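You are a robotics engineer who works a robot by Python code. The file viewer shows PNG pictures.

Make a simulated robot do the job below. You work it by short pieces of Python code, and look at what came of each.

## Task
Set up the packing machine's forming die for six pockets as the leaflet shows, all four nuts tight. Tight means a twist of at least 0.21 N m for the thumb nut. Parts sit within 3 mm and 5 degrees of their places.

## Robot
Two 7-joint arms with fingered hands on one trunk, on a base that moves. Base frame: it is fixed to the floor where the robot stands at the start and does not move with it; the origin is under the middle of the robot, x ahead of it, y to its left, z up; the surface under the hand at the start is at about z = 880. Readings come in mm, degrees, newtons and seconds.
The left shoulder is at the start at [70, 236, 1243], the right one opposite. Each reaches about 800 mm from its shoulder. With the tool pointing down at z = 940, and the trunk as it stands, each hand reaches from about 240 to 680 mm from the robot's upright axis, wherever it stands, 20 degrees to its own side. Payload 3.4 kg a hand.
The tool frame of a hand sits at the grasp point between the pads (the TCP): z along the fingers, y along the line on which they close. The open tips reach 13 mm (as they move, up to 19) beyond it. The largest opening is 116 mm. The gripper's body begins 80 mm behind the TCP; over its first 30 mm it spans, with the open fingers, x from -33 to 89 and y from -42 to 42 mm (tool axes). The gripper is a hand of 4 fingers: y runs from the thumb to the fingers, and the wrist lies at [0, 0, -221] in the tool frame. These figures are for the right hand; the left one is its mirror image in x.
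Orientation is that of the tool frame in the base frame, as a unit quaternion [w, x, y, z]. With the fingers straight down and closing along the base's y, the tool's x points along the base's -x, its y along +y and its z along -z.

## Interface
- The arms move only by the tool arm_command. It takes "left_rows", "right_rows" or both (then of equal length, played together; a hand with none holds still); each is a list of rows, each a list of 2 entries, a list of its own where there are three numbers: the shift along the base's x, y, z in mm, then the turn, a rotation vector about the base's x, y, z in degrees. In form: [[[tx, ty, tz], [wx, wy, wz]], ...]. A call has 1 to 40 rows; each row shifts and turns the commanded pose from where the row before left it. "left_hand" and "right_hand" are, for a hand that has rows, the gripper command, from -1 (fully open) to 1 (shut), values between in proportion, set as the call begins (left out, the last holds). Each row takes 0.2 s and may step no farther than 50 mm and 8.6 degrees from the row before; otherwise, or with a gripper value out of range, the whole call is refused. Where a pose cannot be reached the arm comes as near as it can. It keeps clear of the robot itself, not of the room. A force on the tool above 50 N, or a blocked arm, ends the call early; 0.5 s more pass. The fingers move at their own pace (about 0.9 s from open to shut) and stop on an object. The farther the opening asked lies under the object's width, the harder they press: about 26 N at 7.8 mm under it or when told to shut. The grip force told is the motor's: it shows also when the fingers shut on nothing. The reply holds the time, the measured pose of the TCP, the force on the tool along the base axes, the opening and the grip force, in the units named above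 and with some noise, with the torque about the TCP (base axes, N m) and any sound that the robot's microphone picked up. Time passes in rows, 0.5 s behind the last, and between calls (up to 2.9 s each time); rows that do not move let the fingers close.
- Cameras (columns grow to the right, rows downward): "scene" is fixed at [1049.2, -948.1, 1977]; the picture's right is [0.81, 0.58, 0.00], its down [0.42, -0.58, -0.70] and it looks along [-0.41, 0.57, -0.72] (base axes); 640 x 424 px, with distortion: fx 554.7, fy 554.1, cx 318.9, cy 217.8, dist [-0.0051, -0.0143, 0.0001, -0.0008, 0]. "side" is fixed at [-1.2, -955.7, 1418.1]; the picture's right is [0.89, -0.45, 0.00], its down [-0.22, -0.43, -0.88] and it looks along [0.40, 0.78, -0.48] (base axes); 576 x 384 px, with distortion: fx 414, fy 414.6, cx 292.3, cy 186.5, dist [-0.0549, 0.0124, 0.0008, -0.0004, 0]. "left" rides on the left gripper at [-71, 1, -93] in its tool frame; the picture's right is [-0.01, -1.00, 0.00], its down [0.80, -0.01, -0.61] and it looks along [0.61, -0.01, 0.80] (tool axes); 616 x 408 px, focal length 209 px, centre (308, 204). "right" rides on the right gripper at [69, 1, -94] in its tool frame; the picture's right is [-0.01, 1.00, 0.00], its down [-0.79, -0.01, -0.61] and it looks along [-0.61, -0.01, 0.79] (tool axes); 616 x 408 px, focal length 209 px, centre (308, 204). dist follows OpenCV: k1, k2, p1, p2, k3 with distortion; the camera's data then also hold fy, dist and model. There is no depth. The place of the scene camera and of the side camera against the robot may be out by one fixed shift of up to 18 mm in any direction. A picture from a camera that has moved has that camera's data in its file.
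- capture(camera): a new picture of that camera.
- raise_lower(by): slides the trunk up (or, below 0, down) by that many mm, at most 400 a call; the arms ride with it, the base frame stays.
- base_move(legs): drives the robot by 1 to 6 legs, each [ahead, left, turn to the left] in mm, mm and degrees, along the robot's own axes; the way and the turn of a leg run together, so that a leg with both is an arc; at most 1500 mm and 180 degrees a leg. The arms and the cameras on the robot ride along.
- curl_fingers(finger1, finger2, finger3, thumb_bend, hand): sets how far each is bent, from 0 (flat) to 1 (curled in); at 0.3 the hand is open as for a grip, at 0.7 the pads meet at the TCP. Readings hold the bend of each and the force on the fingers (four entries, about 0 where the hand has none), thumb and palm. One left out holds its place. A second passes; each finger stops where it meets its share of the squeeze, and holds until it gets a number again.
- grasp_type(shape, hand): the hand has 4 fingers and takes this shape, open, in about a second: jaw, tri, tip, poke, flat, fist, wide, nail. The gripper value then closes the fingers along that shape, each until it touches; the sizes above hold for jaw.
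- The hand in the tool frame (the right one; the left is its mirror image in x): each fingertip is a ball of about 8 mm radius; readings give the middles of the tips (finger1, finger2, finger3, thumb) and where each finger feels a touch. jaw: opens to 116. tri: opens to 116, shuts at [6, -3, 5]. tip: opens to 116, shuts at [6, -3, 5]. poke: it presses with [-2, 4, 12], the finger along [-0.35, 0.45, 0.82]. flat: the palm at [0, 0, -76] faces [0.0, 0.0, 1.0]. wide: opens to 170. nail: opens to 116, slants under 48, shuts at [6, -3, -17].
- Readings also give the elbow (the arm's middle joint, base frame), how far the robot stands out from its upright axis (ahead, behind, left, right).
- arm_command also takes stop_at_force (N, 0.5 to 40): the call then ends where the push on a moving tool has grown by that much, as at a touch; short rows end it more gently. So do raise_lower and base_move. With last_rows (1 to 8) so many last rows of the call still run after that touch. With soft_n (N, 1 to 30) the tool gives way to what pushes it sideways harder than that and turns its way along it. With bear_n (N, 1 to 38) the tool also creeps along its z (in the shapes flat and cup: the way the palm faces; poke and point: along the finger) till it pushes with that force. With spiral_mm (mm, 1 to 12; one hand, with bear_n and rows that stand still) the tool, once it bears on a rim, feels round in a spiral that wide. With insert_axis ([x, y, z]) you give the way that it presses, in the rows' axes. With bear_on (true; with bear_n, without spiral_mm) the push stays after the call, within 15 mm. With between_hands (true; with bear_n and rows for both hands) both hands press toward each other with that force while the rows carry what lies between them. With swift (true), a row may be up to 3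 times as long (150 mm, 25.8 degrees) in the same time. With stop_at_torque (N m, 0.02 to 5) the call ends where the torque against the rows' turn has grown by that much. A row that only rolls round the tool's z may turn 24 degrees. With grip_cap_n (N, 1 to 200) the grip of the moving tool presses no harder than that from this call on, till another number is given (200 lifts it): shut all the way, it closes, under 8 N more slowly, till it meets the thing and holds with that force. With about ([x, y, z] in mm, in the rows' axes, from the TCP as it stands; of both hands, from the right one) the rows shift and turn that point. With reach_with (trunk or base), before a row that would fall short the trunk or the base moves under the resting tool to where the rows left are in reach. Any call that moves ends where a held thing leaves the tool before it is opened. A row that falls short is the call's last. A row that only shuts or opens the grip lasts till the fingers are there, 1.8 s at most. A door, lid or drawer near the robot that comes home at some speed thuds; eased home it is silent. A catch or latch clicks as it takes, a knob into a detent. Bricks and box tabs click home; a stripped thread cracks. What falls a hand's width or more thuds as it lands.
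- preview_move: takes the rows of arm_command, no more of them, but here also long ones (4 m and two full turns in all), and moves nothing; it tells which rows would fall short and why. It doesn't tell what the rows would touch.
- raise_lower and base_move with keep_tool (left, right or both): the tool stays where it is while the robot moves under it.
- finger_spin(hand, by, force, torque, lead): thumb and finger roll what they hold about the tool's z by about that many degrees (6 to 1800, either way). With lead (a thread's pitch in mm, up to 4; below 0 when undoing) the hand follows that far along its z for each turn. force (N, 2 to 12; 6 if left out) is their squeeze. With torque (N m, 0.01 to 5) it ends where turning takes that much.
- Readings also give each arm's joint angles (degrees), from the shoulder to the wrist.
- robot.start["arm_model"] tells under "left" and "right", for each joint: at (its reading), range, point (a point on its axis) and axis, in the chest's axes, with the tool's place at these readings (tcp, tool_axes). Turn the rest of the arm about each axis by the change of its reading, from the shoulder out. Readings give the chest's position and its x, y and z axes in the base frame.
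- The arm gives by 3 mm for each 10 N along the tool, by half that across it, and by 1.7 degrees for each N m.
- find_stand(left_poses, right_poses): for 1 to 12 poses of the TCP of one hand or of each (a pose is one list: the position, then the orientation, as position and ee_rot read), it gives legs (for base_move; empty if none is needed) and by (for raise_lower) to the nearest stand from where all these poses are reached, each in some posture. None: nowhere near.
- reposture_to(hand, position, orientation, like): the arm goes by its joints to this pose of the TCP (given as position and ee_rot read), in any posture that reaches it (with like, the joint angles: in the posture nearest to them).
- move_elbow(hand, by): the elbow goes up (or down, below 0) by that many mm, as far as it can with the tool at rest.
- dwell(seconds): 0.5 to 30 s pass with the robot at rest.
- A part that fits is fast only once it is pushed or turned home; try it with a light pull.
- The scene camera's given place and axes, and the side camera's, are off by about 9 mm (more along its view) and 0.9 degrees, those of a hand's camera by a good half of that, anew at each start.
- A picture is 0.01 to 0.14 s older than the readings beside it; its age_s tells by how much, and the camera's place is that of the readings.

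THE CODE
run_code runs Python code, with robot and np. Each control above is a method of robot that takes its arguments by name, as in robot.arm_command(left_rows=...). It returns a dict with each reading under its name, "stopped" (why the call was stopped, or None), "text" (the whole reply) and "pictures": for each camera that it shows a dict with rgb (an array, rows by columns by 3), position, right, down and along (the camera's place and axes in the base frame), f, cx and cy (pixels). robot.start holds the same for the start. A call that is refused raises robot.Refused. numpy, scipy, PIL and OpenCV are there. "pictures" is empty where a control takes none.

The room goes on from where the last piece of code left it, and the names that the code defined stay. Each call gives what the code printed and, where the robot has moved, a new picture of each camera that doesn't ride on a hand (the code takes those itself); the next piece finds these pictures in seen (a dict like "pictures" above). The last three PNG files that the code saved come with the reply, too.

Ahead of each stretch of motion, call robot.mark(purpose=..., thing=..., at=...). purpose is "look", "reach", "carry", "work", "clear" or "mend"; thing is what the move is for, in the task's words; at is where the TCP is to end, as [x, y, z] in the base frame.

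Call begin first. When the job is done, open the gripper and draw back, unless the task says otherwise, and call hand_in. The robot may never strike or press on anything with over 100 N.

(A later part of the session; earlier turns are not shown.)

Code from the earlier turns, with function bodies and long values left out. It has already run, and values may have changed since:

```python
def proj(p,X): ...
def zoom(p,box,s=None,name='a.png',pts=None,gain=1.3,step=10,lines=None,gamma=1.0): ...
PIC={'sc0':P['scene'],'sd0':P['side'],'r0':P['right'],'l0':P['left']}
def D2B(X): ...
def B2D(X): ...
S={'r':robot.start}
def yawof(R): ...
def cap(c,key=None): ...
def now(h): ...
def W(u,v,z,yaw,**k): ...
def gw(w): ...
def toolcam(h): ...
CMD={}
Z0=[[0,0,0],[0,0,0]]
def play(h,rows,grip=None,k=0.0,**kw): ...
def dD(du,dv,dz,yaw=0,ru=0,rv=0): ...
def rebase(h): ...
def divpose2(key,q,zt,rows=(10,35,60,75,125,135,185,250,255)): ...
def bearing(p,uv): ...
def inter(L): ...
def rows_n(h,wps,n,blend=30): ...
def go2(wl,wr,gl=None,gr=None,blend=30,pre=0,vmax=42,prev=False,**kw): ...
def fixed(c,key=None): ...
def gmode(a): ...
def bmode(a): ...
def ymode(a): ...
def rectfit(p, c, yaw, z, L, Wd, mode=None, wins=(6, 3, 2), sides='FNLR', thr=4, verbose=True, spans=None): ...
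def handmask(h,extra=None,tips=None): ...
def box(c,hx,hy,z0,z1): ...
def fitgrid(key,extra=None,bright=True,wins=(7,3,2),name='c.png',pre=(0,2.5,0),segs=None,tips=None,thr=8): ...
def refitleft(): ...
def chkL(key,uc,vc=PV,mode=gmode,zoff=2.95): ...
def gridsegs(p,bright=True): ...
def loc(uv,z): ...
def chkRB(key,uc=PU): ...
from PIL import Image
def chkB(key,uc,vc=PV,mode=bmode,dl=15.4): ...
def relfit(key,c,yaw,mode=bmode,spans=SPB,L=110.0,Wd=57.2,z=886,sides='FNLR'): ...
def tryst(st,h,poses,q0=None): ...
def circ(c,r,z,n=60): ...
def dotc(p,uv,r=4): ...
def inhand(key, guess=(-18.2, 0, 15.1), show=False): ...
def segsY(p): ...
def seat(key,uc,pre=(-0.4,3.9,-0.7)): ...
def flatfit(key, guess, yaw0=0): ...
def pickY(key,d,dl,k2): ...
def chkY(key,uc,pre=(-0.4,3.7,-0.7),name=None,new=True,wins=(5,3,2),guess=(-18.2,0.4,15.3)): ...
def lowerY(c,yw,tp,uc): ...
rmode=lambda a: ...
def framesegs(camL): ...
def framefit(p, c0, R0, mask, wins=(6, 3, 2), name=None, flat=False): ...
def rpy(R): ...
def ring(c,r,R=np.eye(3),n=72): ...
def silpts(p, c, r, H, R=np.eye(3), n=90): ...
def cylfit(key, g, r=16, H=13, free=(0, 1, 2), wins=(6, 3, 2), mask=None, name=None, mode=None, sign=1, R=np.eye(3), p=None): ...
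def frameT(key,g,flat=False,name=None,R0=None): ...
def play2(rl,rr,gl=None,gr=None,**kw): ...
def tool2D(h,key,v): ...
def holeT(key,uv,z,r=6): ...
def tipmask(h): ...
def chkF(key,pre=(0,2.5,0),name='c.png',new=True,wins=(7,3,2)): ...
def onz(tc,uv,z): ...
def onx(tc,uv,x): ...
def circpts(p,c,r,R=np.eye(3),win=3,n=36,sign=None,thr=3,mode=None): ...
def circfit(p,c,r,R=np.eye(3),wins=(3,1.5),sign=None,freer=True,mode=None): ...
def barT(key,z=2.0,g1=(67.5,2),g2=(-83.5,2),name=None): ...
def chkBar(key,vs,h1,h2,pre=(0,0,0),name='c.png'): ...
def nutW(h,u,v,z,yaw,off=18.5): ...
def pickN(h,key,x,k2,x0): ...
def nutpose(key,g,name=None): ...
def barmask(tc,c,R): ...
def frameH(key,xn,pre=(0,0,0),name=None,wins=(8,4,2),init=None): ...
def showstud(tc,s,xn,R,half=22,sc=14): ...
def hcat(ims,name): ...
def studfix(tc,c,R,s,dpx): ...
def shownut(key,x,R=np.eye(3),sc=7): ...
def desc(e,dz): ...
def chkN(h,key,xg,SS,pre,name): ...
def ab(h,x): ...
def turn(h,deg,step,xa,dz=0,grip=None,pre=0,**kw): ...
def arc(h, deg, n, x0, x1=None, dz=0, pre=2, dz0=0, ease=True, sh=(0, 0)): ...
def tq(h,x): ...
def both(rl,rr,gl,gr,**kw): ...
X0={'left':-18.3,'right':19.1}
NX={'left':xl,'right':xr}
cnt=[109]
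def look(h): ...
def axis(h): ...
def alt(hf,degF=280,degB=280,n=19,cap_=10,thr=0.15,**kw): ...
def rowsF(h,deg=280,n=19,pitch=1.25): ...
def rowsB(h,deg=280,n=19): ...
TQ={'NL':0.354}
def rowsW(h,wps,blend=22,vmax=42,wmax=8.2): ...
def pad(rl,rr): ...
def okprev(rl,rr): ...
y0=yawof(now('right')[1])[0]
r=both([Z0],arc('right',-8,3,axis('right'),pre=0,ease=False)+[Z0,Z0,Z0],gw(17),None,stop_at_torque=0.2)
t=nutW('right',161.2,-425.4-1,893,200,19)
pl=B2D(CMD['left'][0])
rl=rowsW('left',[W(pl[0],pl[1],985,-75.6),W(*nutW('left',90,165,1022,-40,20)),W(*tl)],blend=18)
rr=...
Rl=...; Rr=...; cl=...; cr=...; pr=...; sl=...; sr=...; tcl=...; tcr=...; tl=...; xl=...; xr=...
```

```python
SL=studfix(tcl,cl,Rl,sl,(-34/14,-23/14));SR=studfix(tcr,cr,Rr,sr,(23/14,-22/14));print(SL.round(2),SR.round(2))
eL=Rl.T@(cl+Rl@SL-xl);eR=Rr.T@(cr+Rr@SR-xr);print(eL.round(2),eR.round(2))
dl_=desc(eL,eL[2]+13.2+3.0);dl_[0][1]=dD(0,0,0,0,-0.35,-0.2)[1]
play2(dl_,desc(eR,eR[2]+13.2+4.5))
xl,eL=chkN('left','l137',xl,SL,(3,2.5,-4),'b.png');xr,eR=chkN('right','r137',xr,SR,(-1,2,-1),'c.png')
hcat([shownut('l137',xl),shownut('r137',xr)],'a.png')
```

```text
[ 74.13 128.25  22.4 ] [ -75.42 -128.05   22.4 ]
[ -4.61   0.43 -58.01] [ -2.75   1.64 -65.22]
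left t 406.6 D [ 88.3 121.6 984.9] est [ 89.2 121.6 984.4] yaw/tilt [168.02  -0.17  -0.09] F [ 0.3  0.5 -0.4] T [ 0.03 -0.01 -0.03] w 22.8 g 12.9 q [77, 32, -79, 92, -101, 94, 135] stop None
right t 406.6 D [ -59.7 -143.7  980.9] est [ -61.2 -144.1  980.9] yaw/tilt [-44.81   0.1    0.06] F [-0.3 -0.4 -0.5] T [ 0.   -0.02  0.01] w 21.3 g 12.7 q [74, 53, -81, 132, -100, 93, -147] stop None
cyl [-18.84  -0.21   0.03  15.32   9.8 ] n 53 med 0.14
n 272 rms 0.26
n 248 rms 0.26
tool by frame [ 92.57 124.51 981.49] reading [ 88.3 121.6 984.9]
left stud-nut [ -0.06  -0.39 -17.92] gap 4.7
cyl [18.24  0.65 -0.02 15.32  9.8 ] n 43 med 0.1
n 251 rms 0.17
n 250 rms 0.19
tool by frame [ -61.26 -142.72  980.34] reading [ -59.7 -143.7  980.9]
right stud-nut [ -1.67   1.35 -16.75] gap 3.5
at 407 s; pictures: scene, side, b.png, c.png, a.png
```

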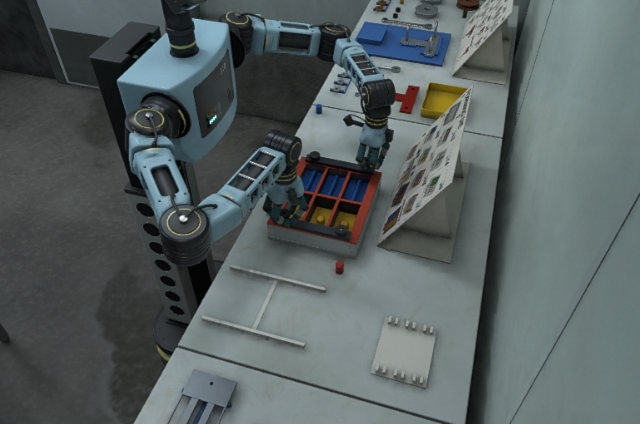

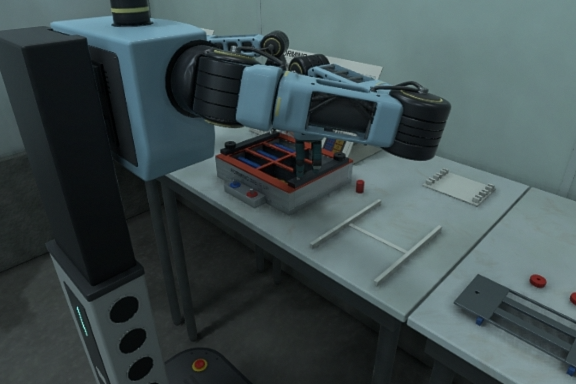

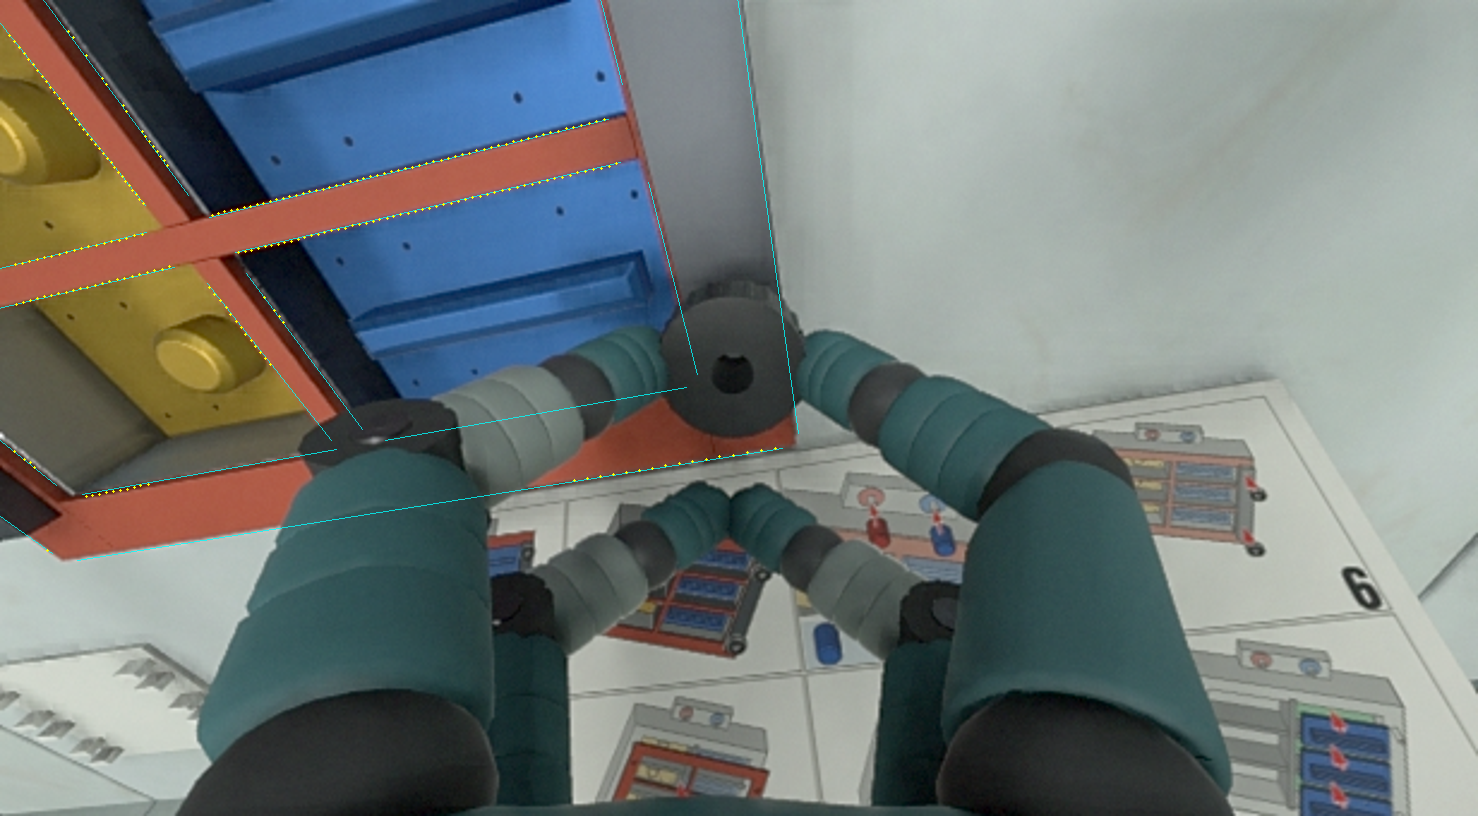

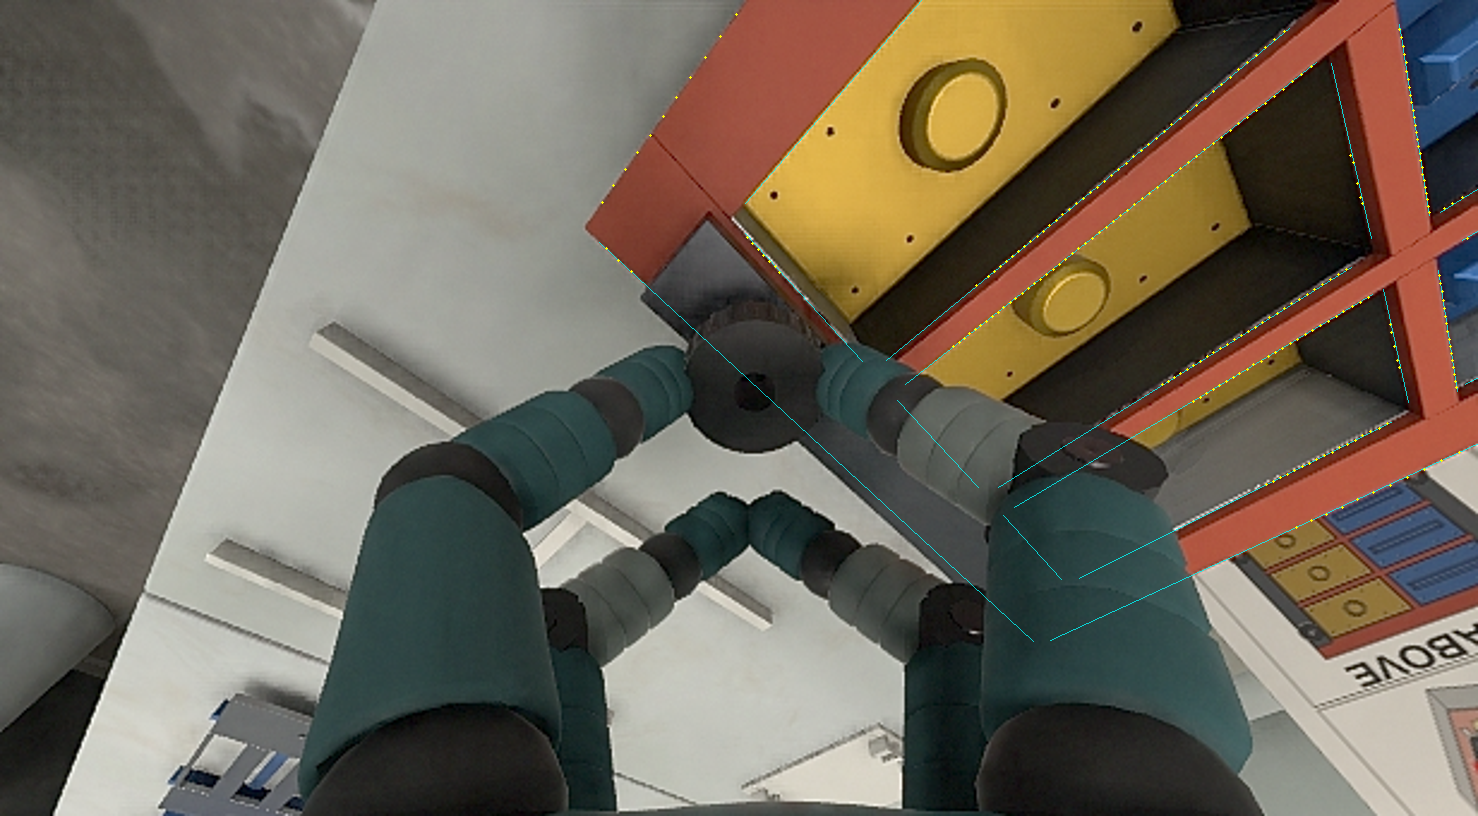

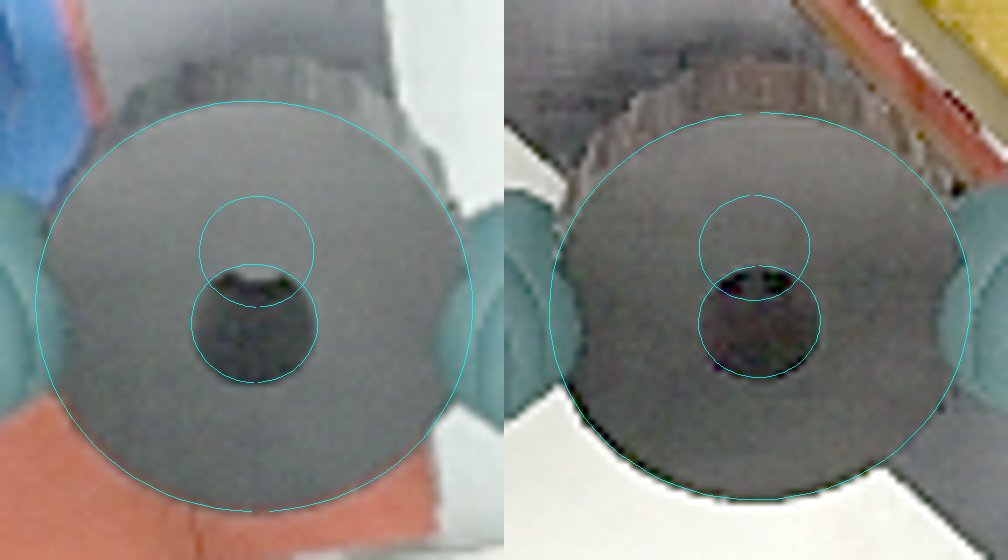

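```python
r=both([dD(0,-0.35,-1.5),dD(0,0,-1.5)]+[dD(0,0,-1.0)]*9,[dD(-1.6,1.3,-0.8)],None,None,stop_at_force=2.5)
xl,eL=chkN('left','l138',xl,SL,(4,3,-3.5),None);xr,eR=chkN('right','r138',xr,SR,(-1.3,1.3,-0.7),None)
ims=[shownut('l138',xl),shownut('r138',xr)]
if np.linalg.norm(eR[:2])<1.0:
    play('right',[dD(eR[0]*0.8,eR[1]*0.8,-1.2)]+[dD(0,0,-1.0)]*9,stop_at_force=2.5);rebase('right')
    xr,eR=chkN('right','r139',xr,SR,(-1.3,1.3,-0.7),None);ims.append(shownut('r139',xr))
hcat(ims,'a.png')
```

```text
left t 409.5 D [ 89.2 121.3 973.5] est [ 89.2 121.3 973.5] yaw/tilt [167.97  -0.16  -0.11] F [ 1.5  0.2 -1. ] T [ 0.01 -0.01 -0.03] w 23.4 g 13.4 q [76, 32, -80, 91, -102, 93, 135] stop stopped in row 11 (left hand): the force on the tool changed by as much as was asked; the commanded pose now lies on the row's line, as far along as the tool got
    stopped in row 11 (left hand) the force on the tool changed by as much as was asked; the commanded pose now lies on the row's line, as far along as the tool got
right t 409.5 D [ -61.8 -142.5  980.8] est [ -61.8 -142.5  980.8] yaw/tilt [-44.81   0.15  -0.02] F [-0.8 -1.1 -0.5] T [-0.02 -0.02 -0.02] w 21.3 g 12.7 q [74, 53, -82, 132, -100, 93, -147] stop stopped in row 11 (left hand): the force on the tool changed by as much as was asked; the commanded pose now lies on the row's line, as far along as the tool got
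    stopped in row 11 (left hand) the force on the tool changed by as much as was asked; the commanded pose now lies on the row's line, as far along as the tool got
cyl [-18.41  -0.68  -0.08  15.32   9.8 ] n 49 med 0.14
n 216 rms 0.2
n 213 rms 0.21
tool by frame [ 93.03 126.85 969.21] reading [ 89.2 121.3 973.5]
left stud-nut [-1.04 -3.1  -5.74] gap -7.5
cyl [18.31  0.66 -0.12 15.32  9.8 ] n 53 med 0.12
n 274 rms 0.18
n 276 rms 0.21
tool by frame [ -62.17 -141.57  979.55] reading [ -61.8 -142.5  980.8]
right stud-nut [ -0.72   0.15 -16.04] gap 2.8
right t 411.9 D [ -61.1 -142.1  973.2] est [ -60.8 -139.5  973.2] yaw/tilt [-44.78   0.01   0.09] F [-1.5  2.1 -0.8] T [ 0.01  0.01 -0.02] w 20.9 g 12.9 q [73, 53, -82, 132, -102, 92, -147] stop stopped in row 9 (right hand): the force on the tool changed by as much as was asked; the commanded pose now lies on the row's line, as far along as the tool got
    stopped in row 9 (right hand) the force on the tool changed by as much as was asked; the commanded pose now lies on the row's line, as far along as the tool got
cyl [19.73  0.86 -1.62 15.32  9.8 ] n 40 med 0.13
n 232 rms 0.17
n 230 rms 0.21
tool by frame [ -62.64 -141.72  971.98] reading [ -61.1 -142.1  973.2]
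right stud-nut [ 0.62 -0.84 -9.99] gap -3.2
at 412 s; pictures: scene, side, a.png
```

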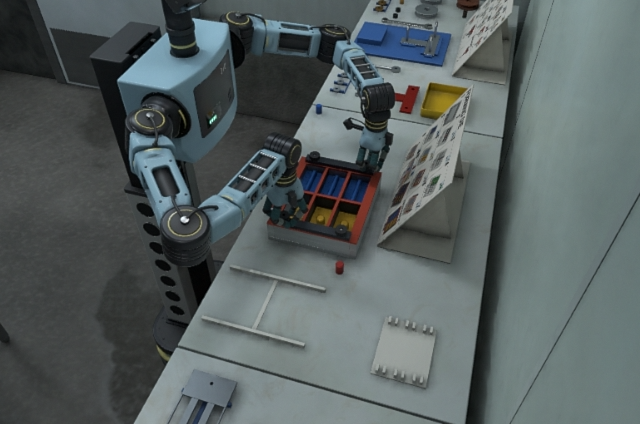

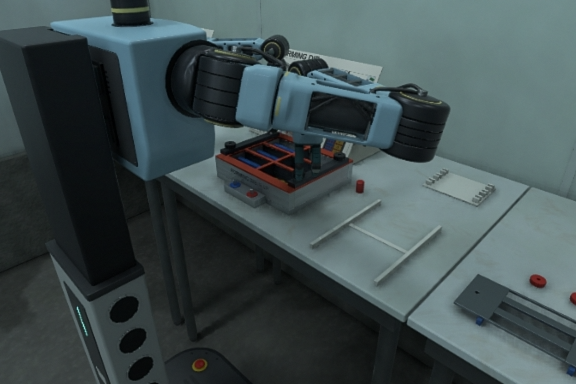

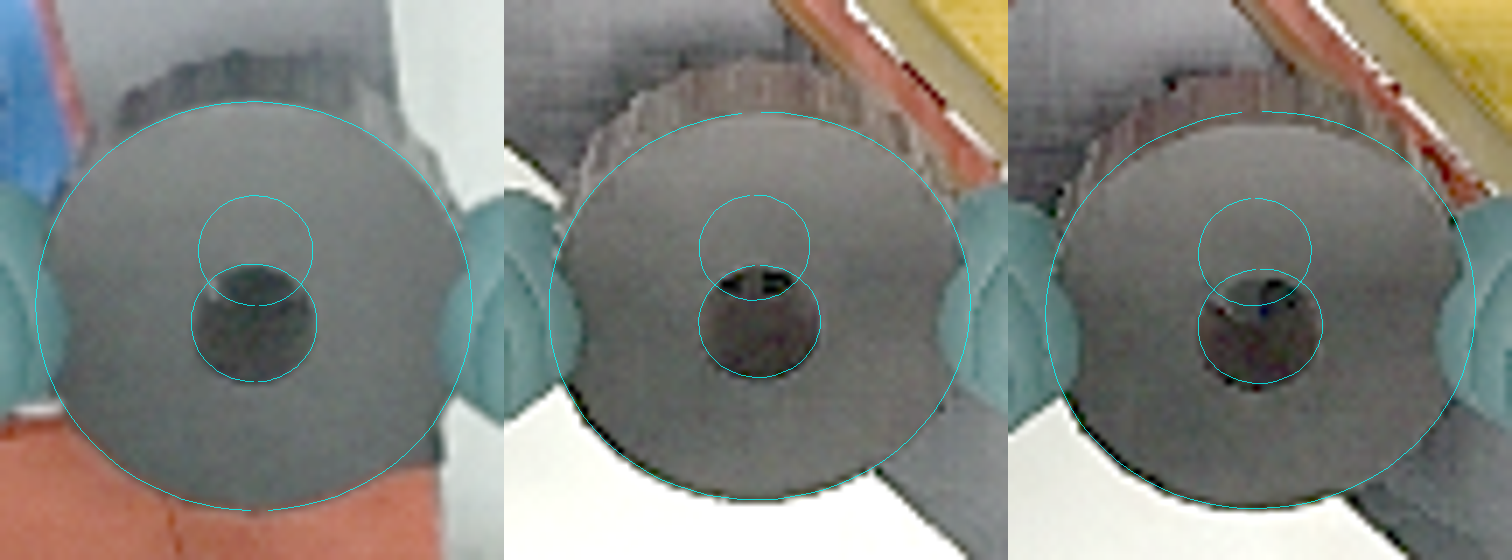

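```python
robot.mark(purpose='work',thing='far left and near right thumb nuts, screw them down',at=D2B([89,121,968]).round(0).tolist())
NX['left']=np.array([-18.4,-0.5,0.0]);NX['right']=np.array([18.8,0.8,0.0])
r=both(arc('left',-285,21,axis('left'),dz=-1.0,pre=1,dz0=-0.9),arc('right',-285,21,axis('right'),dz=-1.0,pre=1,dz0=-0.9,sh=(0.4,0)),None,None,swift=True,stop_at_torque=0.17)
ks=[look(h) for h in('left','right')];print([tq(h,axis(h)) for h in('left','right')])
hcat([shownut(ks[0],NX['left']),shownut(ks[1],NX['right'])],'a.png')
```

```text
left t 416.9 D [ 82.4 139.  972.4] est [ 79.6 142.5 971.6] yaw/tilt [-117.28   -0.     -0.27] F [1.4 2.  3.3] T [-0.07  0.01  0.07] w 23.1 g 13.3 q [82, 38, -89, 95, -96, 86, -150] stop None
right t 416.9 D [ -58.7 -120.7  971.1] est [ -57.3 -119.5  971.3] yaw/tilt [30.16 -0.26 -0.2 ] F [ 1.5 -3.1  3.9] T [-0.07  0.08  0.11] w 20.5 g 13.1 q [57, 44, -68, 129, -109, 103, 138] stop None
cyl [-18.57   0.37  -1.05  15.32   9.8 ] n 45 med 0.12
cyl [18.65  0.27 -1.1  15.32  9.8 ] n 32 med 0.19
[0.062, 0.046]
at 417 s; pictures: scene, side, a.png
```

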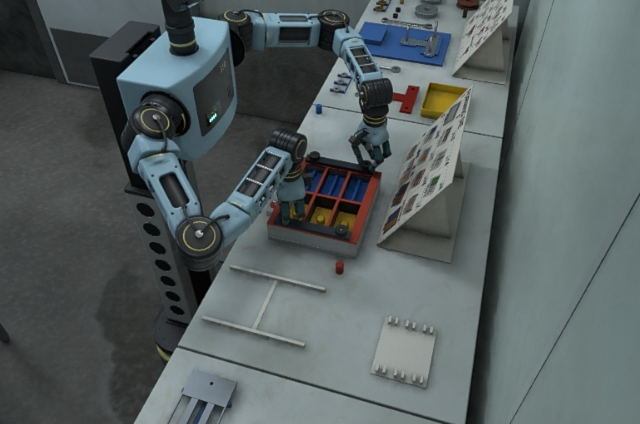

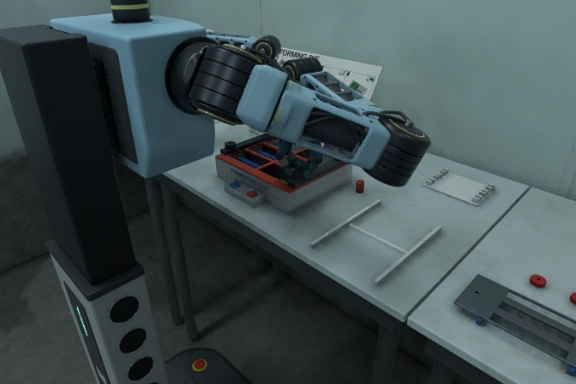

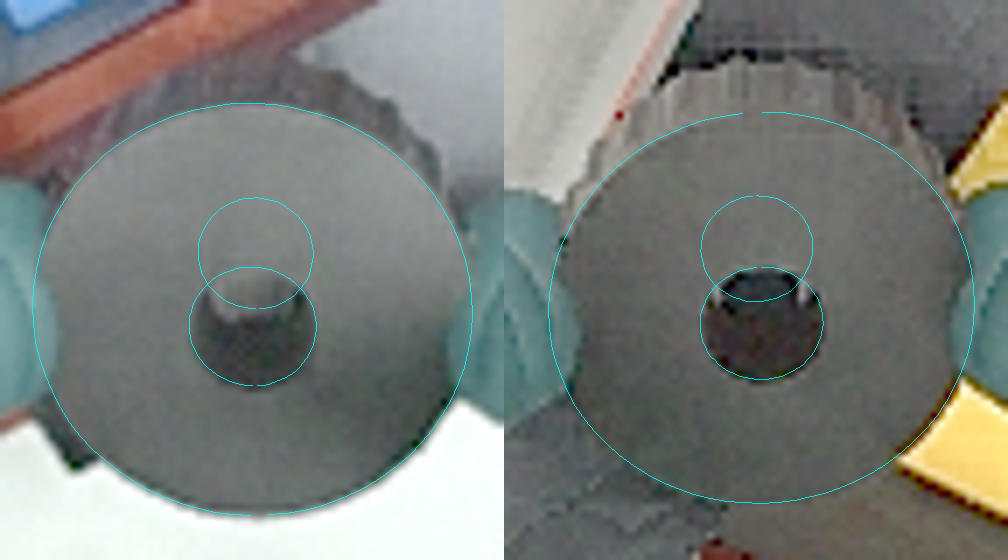

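```python
import inspect
robot.mark(purpose="work",thing="thumb nuts (far-left and near-right)",at=[float(x) for x in now('left')[0]])
rl,rr=rowsB('left',285,14),rowsB('right',285,14)
print(len(rl),len(rr),np.sum([r[0] for r in rl],0),np.sum([r[0] for r in rr],0), max(abs(r[1][2]) for r in rl))
r=both(rl,rr,gw(41),gw(41),swift=True)
ks=[look(h) for h in('left','right')]
print(NX,r['stopped'],r['left_joint angles'],r['right_joint angles'])
hcat([shownut(ks[0],NX['left']),shownut(ks[1],NX['right'])],'n.png')
```

```text
17 17 [ 16.384 -16.975   2.184] [  4.18  -22.133   2.366] 21.923
left t 422.7 D [ 89.9 120.4 973.5] est [ 92.7 117.8 974.6] yaw/tilt [167.94  -0.21  -0.1 ] F [-0.7  0.   0.2] T [0.03 0.02 0.  ] w 39.9 g 0.1 q [74, 32, -77, 90, -103, 94, 134] stop None
right t 422.7 D [ -60.9 -142.3  972.5] est [ -61.6 -143.   973.4] yaw/tilt [-44.76  -0.09   0.07] F [-0.   0.9  0.5] T [0.   0.   0.01] w 41.3 g 0.2 q [75, 53, -85, 132, -101, 90, -147] stop None
cyl [-19.49  -1.28   0.77  15.32   9.8 ] n 79 med 0.19
cyl [18.65 -0.    0.76 15.32  9.8 ] n 57 med 0.25
{'left': array([-19.49083929,  -1.28404557,   0.76658146]), 'right': array([18.65375575, -0.00327194,  0.76198626])} None [74.0, 31.7, -77.3, 90.4, -103.4, 94.2, 134.3] [75.4, 53.0, -85.3, 131.6, -101.2, 90.5, -146.7]
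at 423 s; pictures: scene, side, n.png
```

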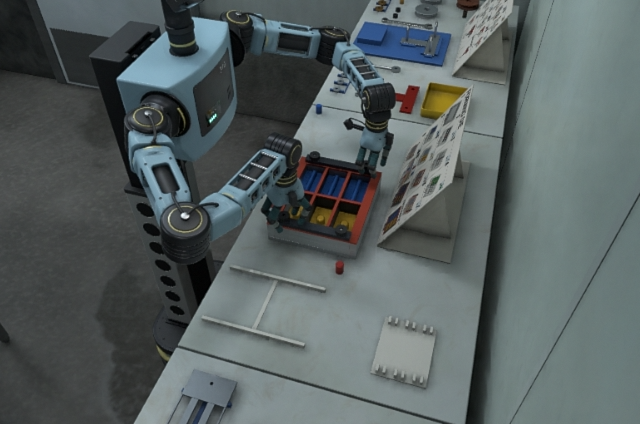

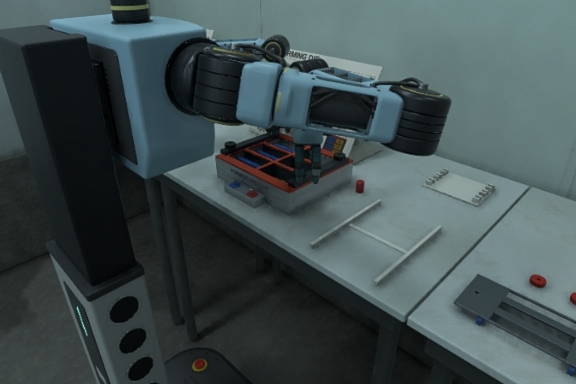

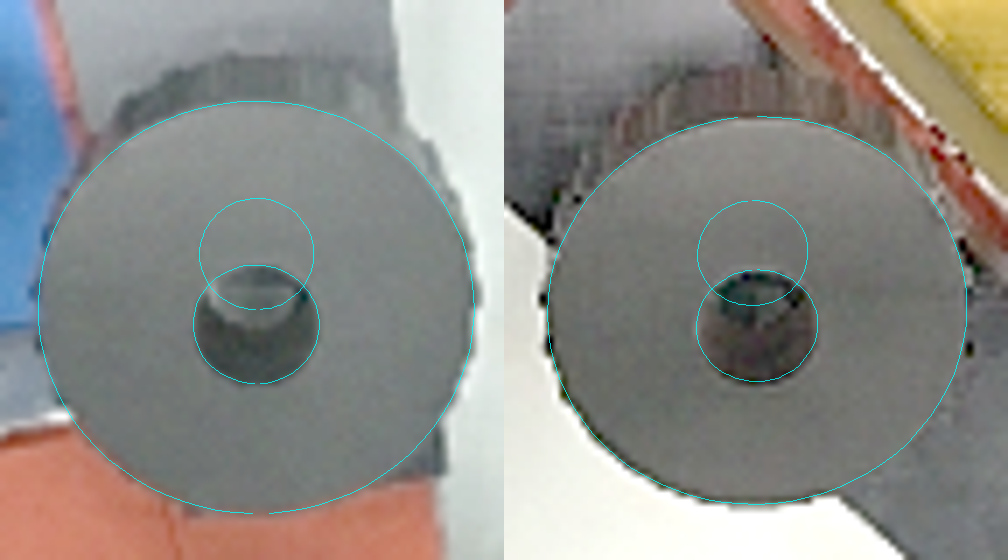

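```python
def strokeF(deg=285,n=19,c=11):
    r=both(rowsF('left',deg,n),rowsF('right',deg,n),gw(8),gw(8),swift=True,stop_at_torque=0.15,grip_cap_n=c)
    ks=[look(h) for h in('left','right')]
    for h in('left','right'): print(h,'tq',tq(h,axis(h)),r[h+'_finger forces'],'nut top',round(now(h)[0][2]-NX[h][2],1))
    return ks,r
def strokeB(deg=285,n=14):
    r=both(rowsB('left',deg,n),rowsB('right',deg,n),gw(41),gw(41),swift=True)
    ks=[look(h) for h in('left','right')]
    for h in('left','right'): print(h,'nut top',round(now(h)[0][2]-NX[h][2],1))
    return ks,r
ks,r=strokeF()
hcat([shownut(ks[0],NX['left']),shownut(ks[1],NX['right'])],'n.png')
```

```text
left t 427.8 D [ 81.5 141.3 971.7] est [ 79.1 142.4 973.1] yaw/tilt [-116.99   -0.04    0.16] F [1.5 1.5 0.3] T [ 0.02 -0.04  0.08] w 22.4 g 11.3 q [82, 38, -89, 96, -96, 87, -149] stop None
right t 427.8 D [ -59.6 -121.1  972.7] est [ -57.5 -119.7  972. ] yaw/tilt [30.26 -0.25  0.31] F [ 0.8 -0.5 -0.5] T [-0.03 -0.01  0.06] w 21.2 g 11.2 q [58, 45, -68, 129, -109, 102, 138] stop None
cyl [-18.45   0.95   0.48  15.32   9.8 ] n 47 med 0.12
cyl [18.93  0.07  0.62 15.32  9.8 ] n 34 med 0.19
left tq 0.064 [7.6, 0.0, 0.0, 0.1, 6.7, 0.1] nut top 971.2
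right tq 0.045 [10.0, 0.0, 0.1, 0.1, 10.6, 0.0] nut top 972.1
at 428 s; pictures: scene, side, n.png
```

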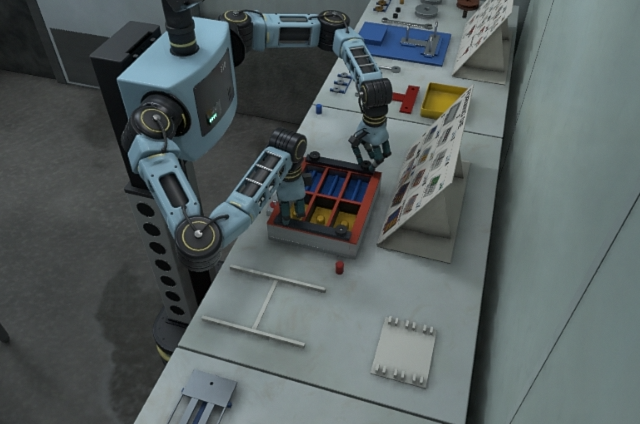

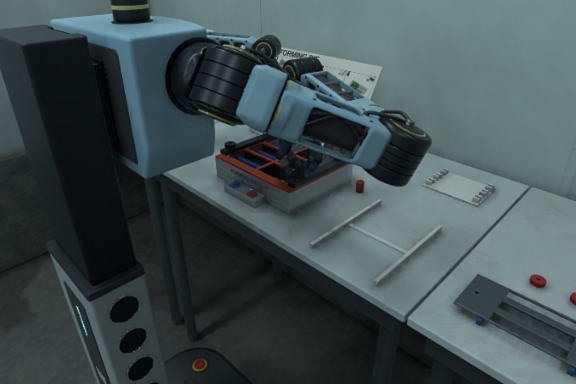

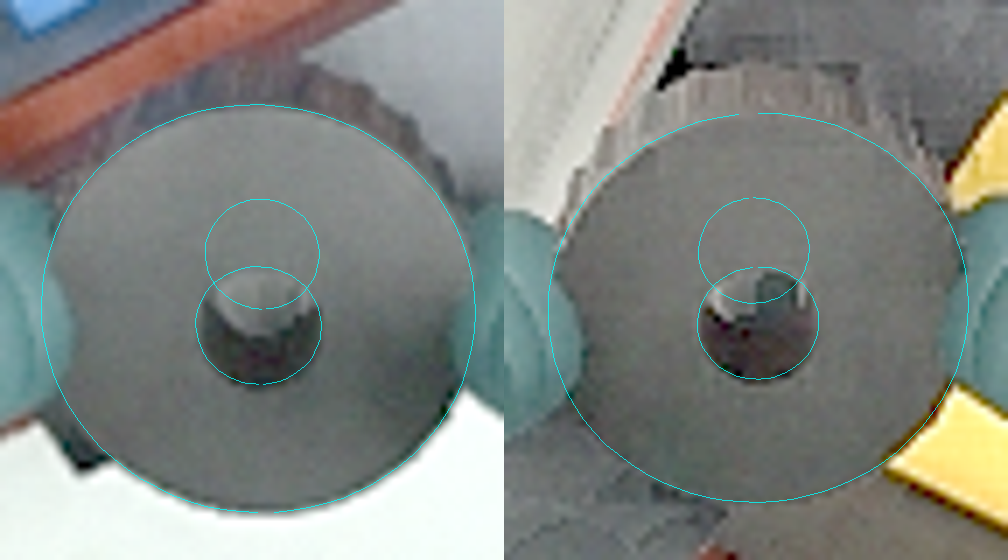

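```python
print(cnt,[k for k in PIC if k[0] in 'lr' and k[1:].isdigit()][-45:])
def showhole(key,h,sc=12,x=None):
    if x is None:
        x=cylfit(key,(X0[h],0,1),r=15.32,H=9.8,free=(0,1,2),mask=tipmask(h),sign=None,wins=(5,2.5,1.5))[:3]
    tc=toolcam(PIC[key]['cam']);tc['rgb']=PIC[key]['rgb'];uv=proj(tc,x);x0,y0=int(uv[0])-13,int(uv[1])-14
    R=np.eye(3)
    return zoom(tc,(x0,y0,x0+27,y0+28),sc,None,step=0,gamma=0.45,gain=2.0,lines=[proj(tc,ring(x,4.35,R))]+[proj(tc,ring(x+R[:,2]*d,4.0,R))[::1] for d in (7,)])
kr=[k for k in PIC if k[0]=='r' and k[1:].isdigit()];kl=[k for k in PIC if k[0]=='l' and k[1:].isdigit()]
hcat([showhole(k,'right') for k in kr[-4:]],'hr.png')
hcat([showhole(k,'left') for k in kl[-4:]],'hl.png')
hcat([showhole(k,'right',sc=9) for k in kr[:6]],'hr0.png')
print(kr[-4:],kl[-4:],kr[:6])
```

```text
[138] ['l104', 'r104', 'l105', 'l106', 'r107', 'l108', 'r108', 'l110', 'r111', 'l112', 'r113', 'l114', 'r115', 'l116', 'r117', 'l118', 'r119', 'l120', 'r121', 'l122', 'r123', 'l124', 'r125', 'l126', 'r127', 'l128', 'l129', 'l130', 'r130', 'r131', 'l131', 'r132', 'l132', 'l133', 'r134', 'l134', 'r135', 'l136', 'r136', 'l137', 'r137', 'l138', 'r138', 'r139', 'l135']
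cyl [20.58  0.46 -2.54 15.32  9.8 ] n 40 med 0.19
cyl [18.26  0.66 -0.05 15.32  9.8 ] n 42 med 0.11
cyl [18.93  0.07  0.62 15.32  9.8 ] n 34 med 0.19
cyl [20.65  1.01 -3.09 15.32  9.8 ] n 44 med 0.2
cyl [-18.91  -0.23   0.09  15.32   9.8 ] n 54 med 0.12
cyl [-18.45   0.95   0.49  15.32   9.8 ] n 47 med 0.1
cyl [-18.42  -0.68  -0.09  15.32   9.8 ] n 51 med 0.15
cyl [-19.5   -1.36   0.7   15.32   9.8 ] n 54 med 0.17
cyl [18.27  0.02  0.04 15.32  9.8 ] n 17 med 0.43
cyl [19.64 -1.43  0.31 15.32  9.8 ] n 19 med 0.2
cyl [18.93  4.4   4.91 15.32  9.8 ] n 11 med 0.24
cyl [19.63  1.62 -4.07 15.32  9.8 ] n 13 med 0.32
cyl [21.46 -2.44 -1.13 15.32  9.8 ] n 8 med 0.21
cyl [20.74 -0.33 -4.74 15.32  9.8 ] n 15 med 0.3
['r136', 'r137', 'r138', 'r139'] ['l136', 'l137', 'l138', 'l135'] ['r0', 'r1', 'r2', 'r3', 'r4', 'r5']
at 428 s; pictures: hr.png, hl.png, hr0.png
```

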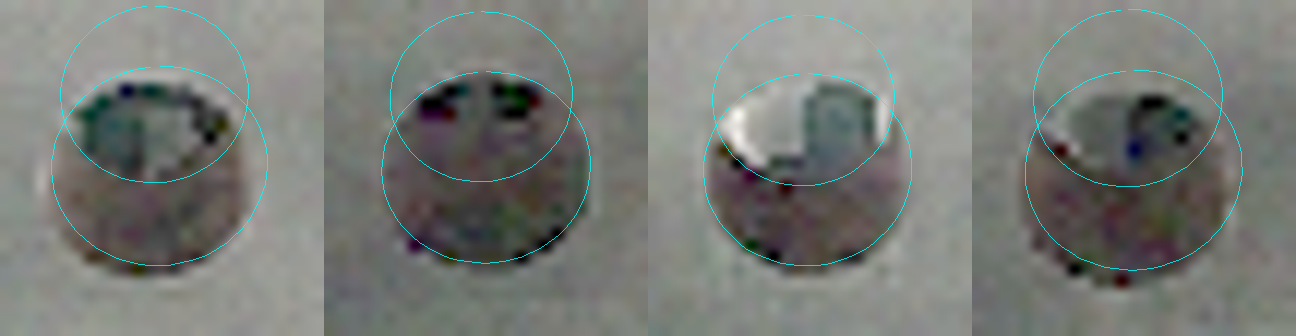

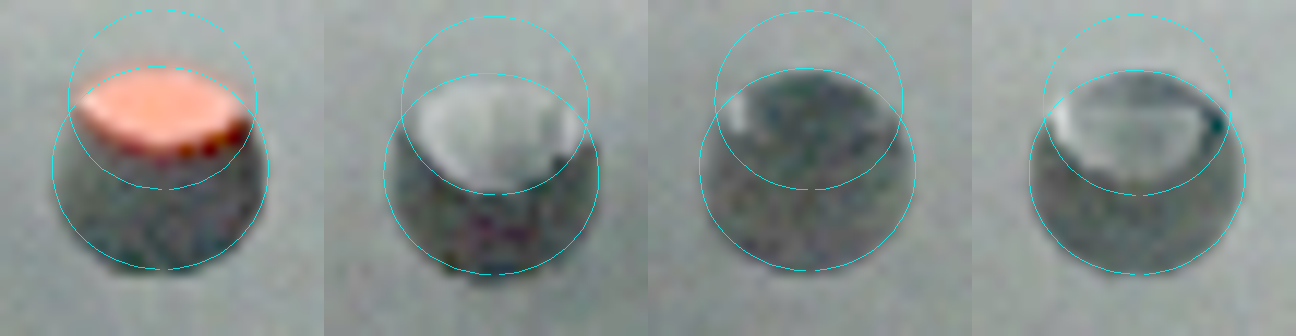

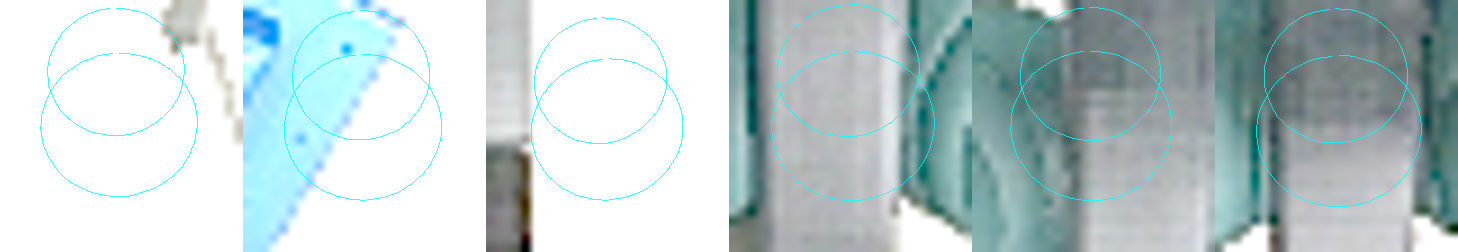

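```python
def showhole2(key,h,sc=8):
    im=PIC[key]['rgb'];tc=toolcam(PIC[key]['cam']);tc['rgb']=im
    x=cylfit(key,(X0[h],0,0.5),r=15.32,H=9.8,free=(0,1),mask=tipmask(h),sign=None,wins=(5,2.5,1.5))[:3]
    uv=proj(tc,x);x0,y0=int(uv[0])-12,int(uv[1])-13
    return zoom(tc,(x0,y0,x0+25,y0+26),sc,None,step=0,gamma=0.45,gain=2.0)
hcat([showhole2(k,'right') for k in ['r107','r111','r113','r115','r117','r119']],'hr0.png')
hcat([showhole2(k,'right') for k in ['r131','r132','r134','r136','r138']],'hr.png')
for k in ['r107','r111','r113','r115','r117','r119','r131','r132','r134','r136','r138']:
    print(k,np.round(B2D(np.array(PIC[k]['cam']['position'])),1), [kk for kk in PIC[k] if kk not in('rgb','cam')])
```

```text
cyl [19.01  0.89  0.5  15.32  9.8 ] n 45 med 0.13
cyl [17.26  0.01  0.5  15.32  9.8 ] n 47 med 0.15
cyl [19.03  1.07  0.5  15.32  9.8 ] n 53 med 0.22
cyl [19.11  0.78  0.5  15.32  9.8 ] n 52 med 0.28
cyl [19.36  0.94  0.5  15.32  9.8 ] n 53 med 0.18
cyl [18.07 -0.06  0.5  15.32  9.8 ] n 47 med 0.21
cyl [19.01  0.5   0.5  15.32  9.8 ] n 56 med 0.13
cyl [18.72  0.84  0.5  15.32  9.8 ] n 47 med 0.17
cyl [18.17  0.38  0.5  15.32  9.8 ] n 32 med 0.27
cyl [18.75  0.11  0.5  15.32  9.8 ] n 32 med 0.12
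cyl [18.97  0.06  0.5  15.32  9.8 ] n 34 med 0.2
Traceback (most recent call last):
  File "code180", line 10, in <module>
    print(k,np.round(B2D(np.array(PIC[k]['cam']['position'])),1), [kk for kk in PIC[k] if kk not in('rgb','cam')])
                                  ~~~~~~~~~~~~~^^^^^^^^^^^^
TypeError: string indices must be integers, not 'str'
at 428 s; pictures: hr0.png, hr.png
```

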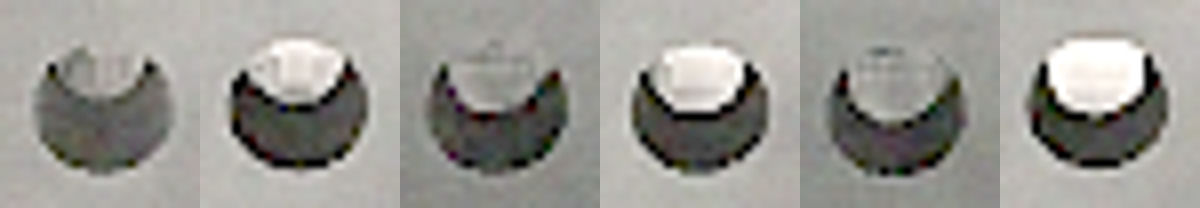

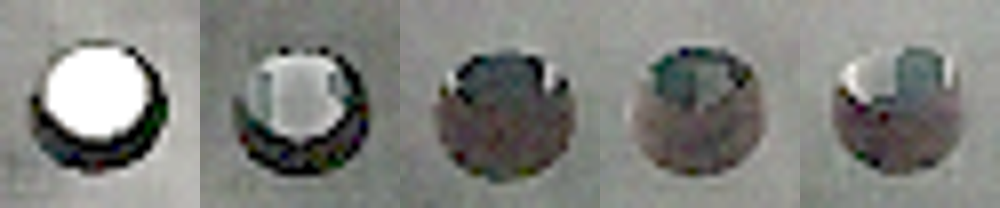

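```python
ks0,r=strokeB()
if all(abs(NX[h][0]-X0[h])<2.5 and abs(NX[h][1])<2.5 and -1.5<NX[h][2]<3.5 for h in('left','right')) and not r['stopped']:
    ks,r=strokeF()
    hcat([showhole2(k,'right') for k in ['r138',ks0[1],ks[1]]]+[showhole2(k,'left') for k in ['l137',ks0[0],ks[0]]],'hr.png')
print(NX)
```

```text
left t 432.7 D [ 89.9 119.1 971.6] est [ 92.5 120.  972.2] yaw/tilt [167.98  -0.21   0.03] F [ 0.5 -0.5  0.6] T [-0.04  0.01  0.01] w 40.9 g 0.2 q [73, 32, -76, 90, -104, 94, 134] stop None
right t 432.7 D [ -61.7 -142.7  969.9] est [ -62.7 -143.8  973. ] yaw/tilt [-44.93   0.04   0.  ] F [-0.2 -0.8 -0.7] T [ 0.01 -0.01  0.01] w 41.1 g 0.1 q [75, 53, -86, 132, -102, 90, -147] stop None
cyl [-19.15  -1.47  -0.04  15.32   9.8 ] n 76 med 0.28
cyl [20.79  0.81 -3.57 15.32  9.8 ] n 58 med 0.19
left nut top 971.6
right nut top 973.5
{'left': array([-19.14894241,  -1.46691889,  -0.03870243]), 'right': array([20.79386977,  0.81260426, -3.57446194])}
at 433 s; pictures: scene, side
```

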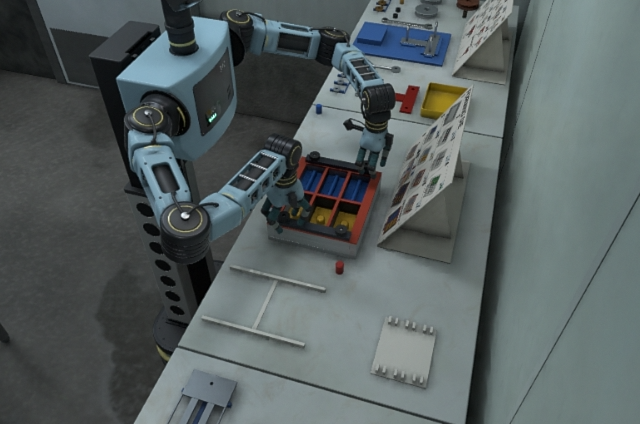

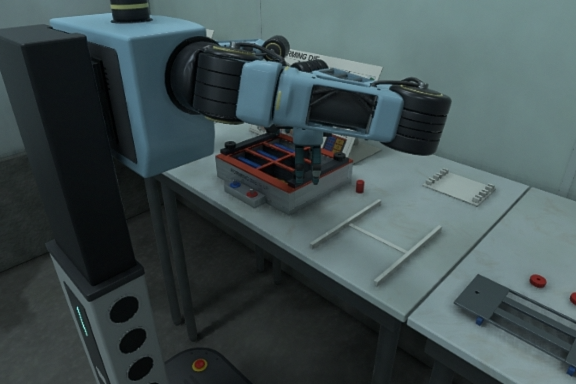

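```python
k=ks0[1]
xa=cylfit(k,(X0['right'],0,-1.0),r=15.32,H=9.8,free=(0,1),mask=tipmask('right'),sign=None,wins=(5,2.5,1.5))[:3]
xb=cylfit(k,xa,r=15.32,H=9.8,free=(0,1,2),mask=tipmask('right'),sign=None,wins=(1.5,1.0))[:3]
hcat([shownut(k,NX['right'],sc=6),shownut(k,xa,sc=6),shownut(k,xb,sc=6)],'n.png')
```

```text
cyl [19.25  0.47 -1.   15.32  9.8 ] n 56 med 0.22
cyl [19.05  0.45 -0.67 15.32  9.8 ] n 58 med 0.21
at 433 s; pictures: n.png
```

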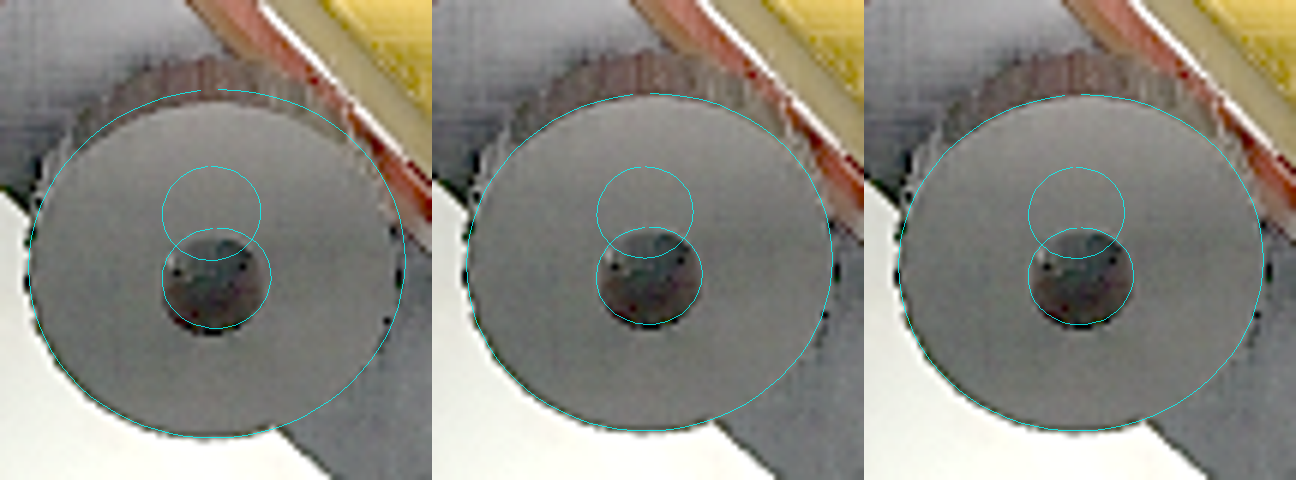

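```python
NX['right']=np.array(xb)
TOP={'left':971.4,'right':970.6}
def look(h):
    cnt[0]+=1;k=h[0]+'n'+str(cnt[0]);cap(h,k)
    z=now(h)[0][2]-TOP[h]
    xa=cylfit(k,(X0[h],NX[h][1]*0.5,z),r=15.32,H=9.8,free=(0,1),mask=tipmask(h),sign=None,wins=(5,2.5,1.5))[:3]
    xb=cylfit(k,xa,r=15.32,H=9.8,free=(0,1,2),mask=tipmask(h),sign=None,wins=(1.5,1.0))[:3]
    NX[h]=np.array(xb if abs(xb[2]-z)<1.6 else xa);return k
def adv(deg):
    for h in TOP: TOP[h]-=1.25*deg/360
adv(285)
ks,r=strokeF()
hcat([showhole2(k,'right') for k in ['r138',ks0[1],ks[1]]]+[showhole2(k,'left') for k in ['l137',ks0[0],ks[0]]],'hr.png')
print(NX)
```

```text
left t 438.6 D [ 83.2 140.5 971.8] est [ 79.3 141.1 971.6] yaw/tilt [-116.89    0.05   -0.19] F [0.9 1.5 0.3] T [ 0.05 -0.02  0.07] w 21.9 g 10.9 q [82, 38, -88, 96, -96, 87, -150] stop None
right t 438.6 D [ -58.9 -119.   971. ] est [ -58.2 -119.7  969.9] yaw/tilt [30.45 -0.19  0.29] F [ 1.1  0.3 -0.1] T [-0.01 -0.02  0.03] w 21.2 g 4.8 q [57, 45, -68, 129, -109, 102, 138] stop None
cyl [-18.28   0.26   1.38  15.32   9.8 ] n 47 med 0.13
cyl [-18.62   0.34   0.74  15.32   9.8 ] n 45 med 0.12
cyl [18.47 -0.25  1.44 15.32  9.8 ] n 29 med 0.21
cyl [18.64 -0.31  0.9  15.32  9.8 ] n 27 med 0.17
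left tq 0.066 [10.8, 0.0, 0.0, 0.1, 10.4, 0.0] nut top 971.1
right tq 0.023 [5.1, 0.0, 0.0, 0.0, 5.4, 0.0] nut top 970.1
cyl [18.97  0.07  0.5  15.32  9.8 ] n 35 med 0.22
cyl [18.31  0.46  0.5  15.32  9.8 ] n 37 med 0.19
cyl [18.84 -0.25  0.5  15.32  9.8 ] n 27 med 0.27
cyl [-18.44   0.95   0.5   15.32   9.8 ] n 46 med 0.1
cyl [-18.88  -1.54   0.5   15.32   9.8 ] n 51 med 0.25
cyl [-18.74   0.37   0.5   15.32   9.8 ] n 47 med 0.13
{'left': array([-18.61987835,   0.33587349,   0.73883717]), 'right': array([18.64329209, -0.30920394,  0.9041448 ])}
at 439 s; pictures: scene, side, hr.png
```

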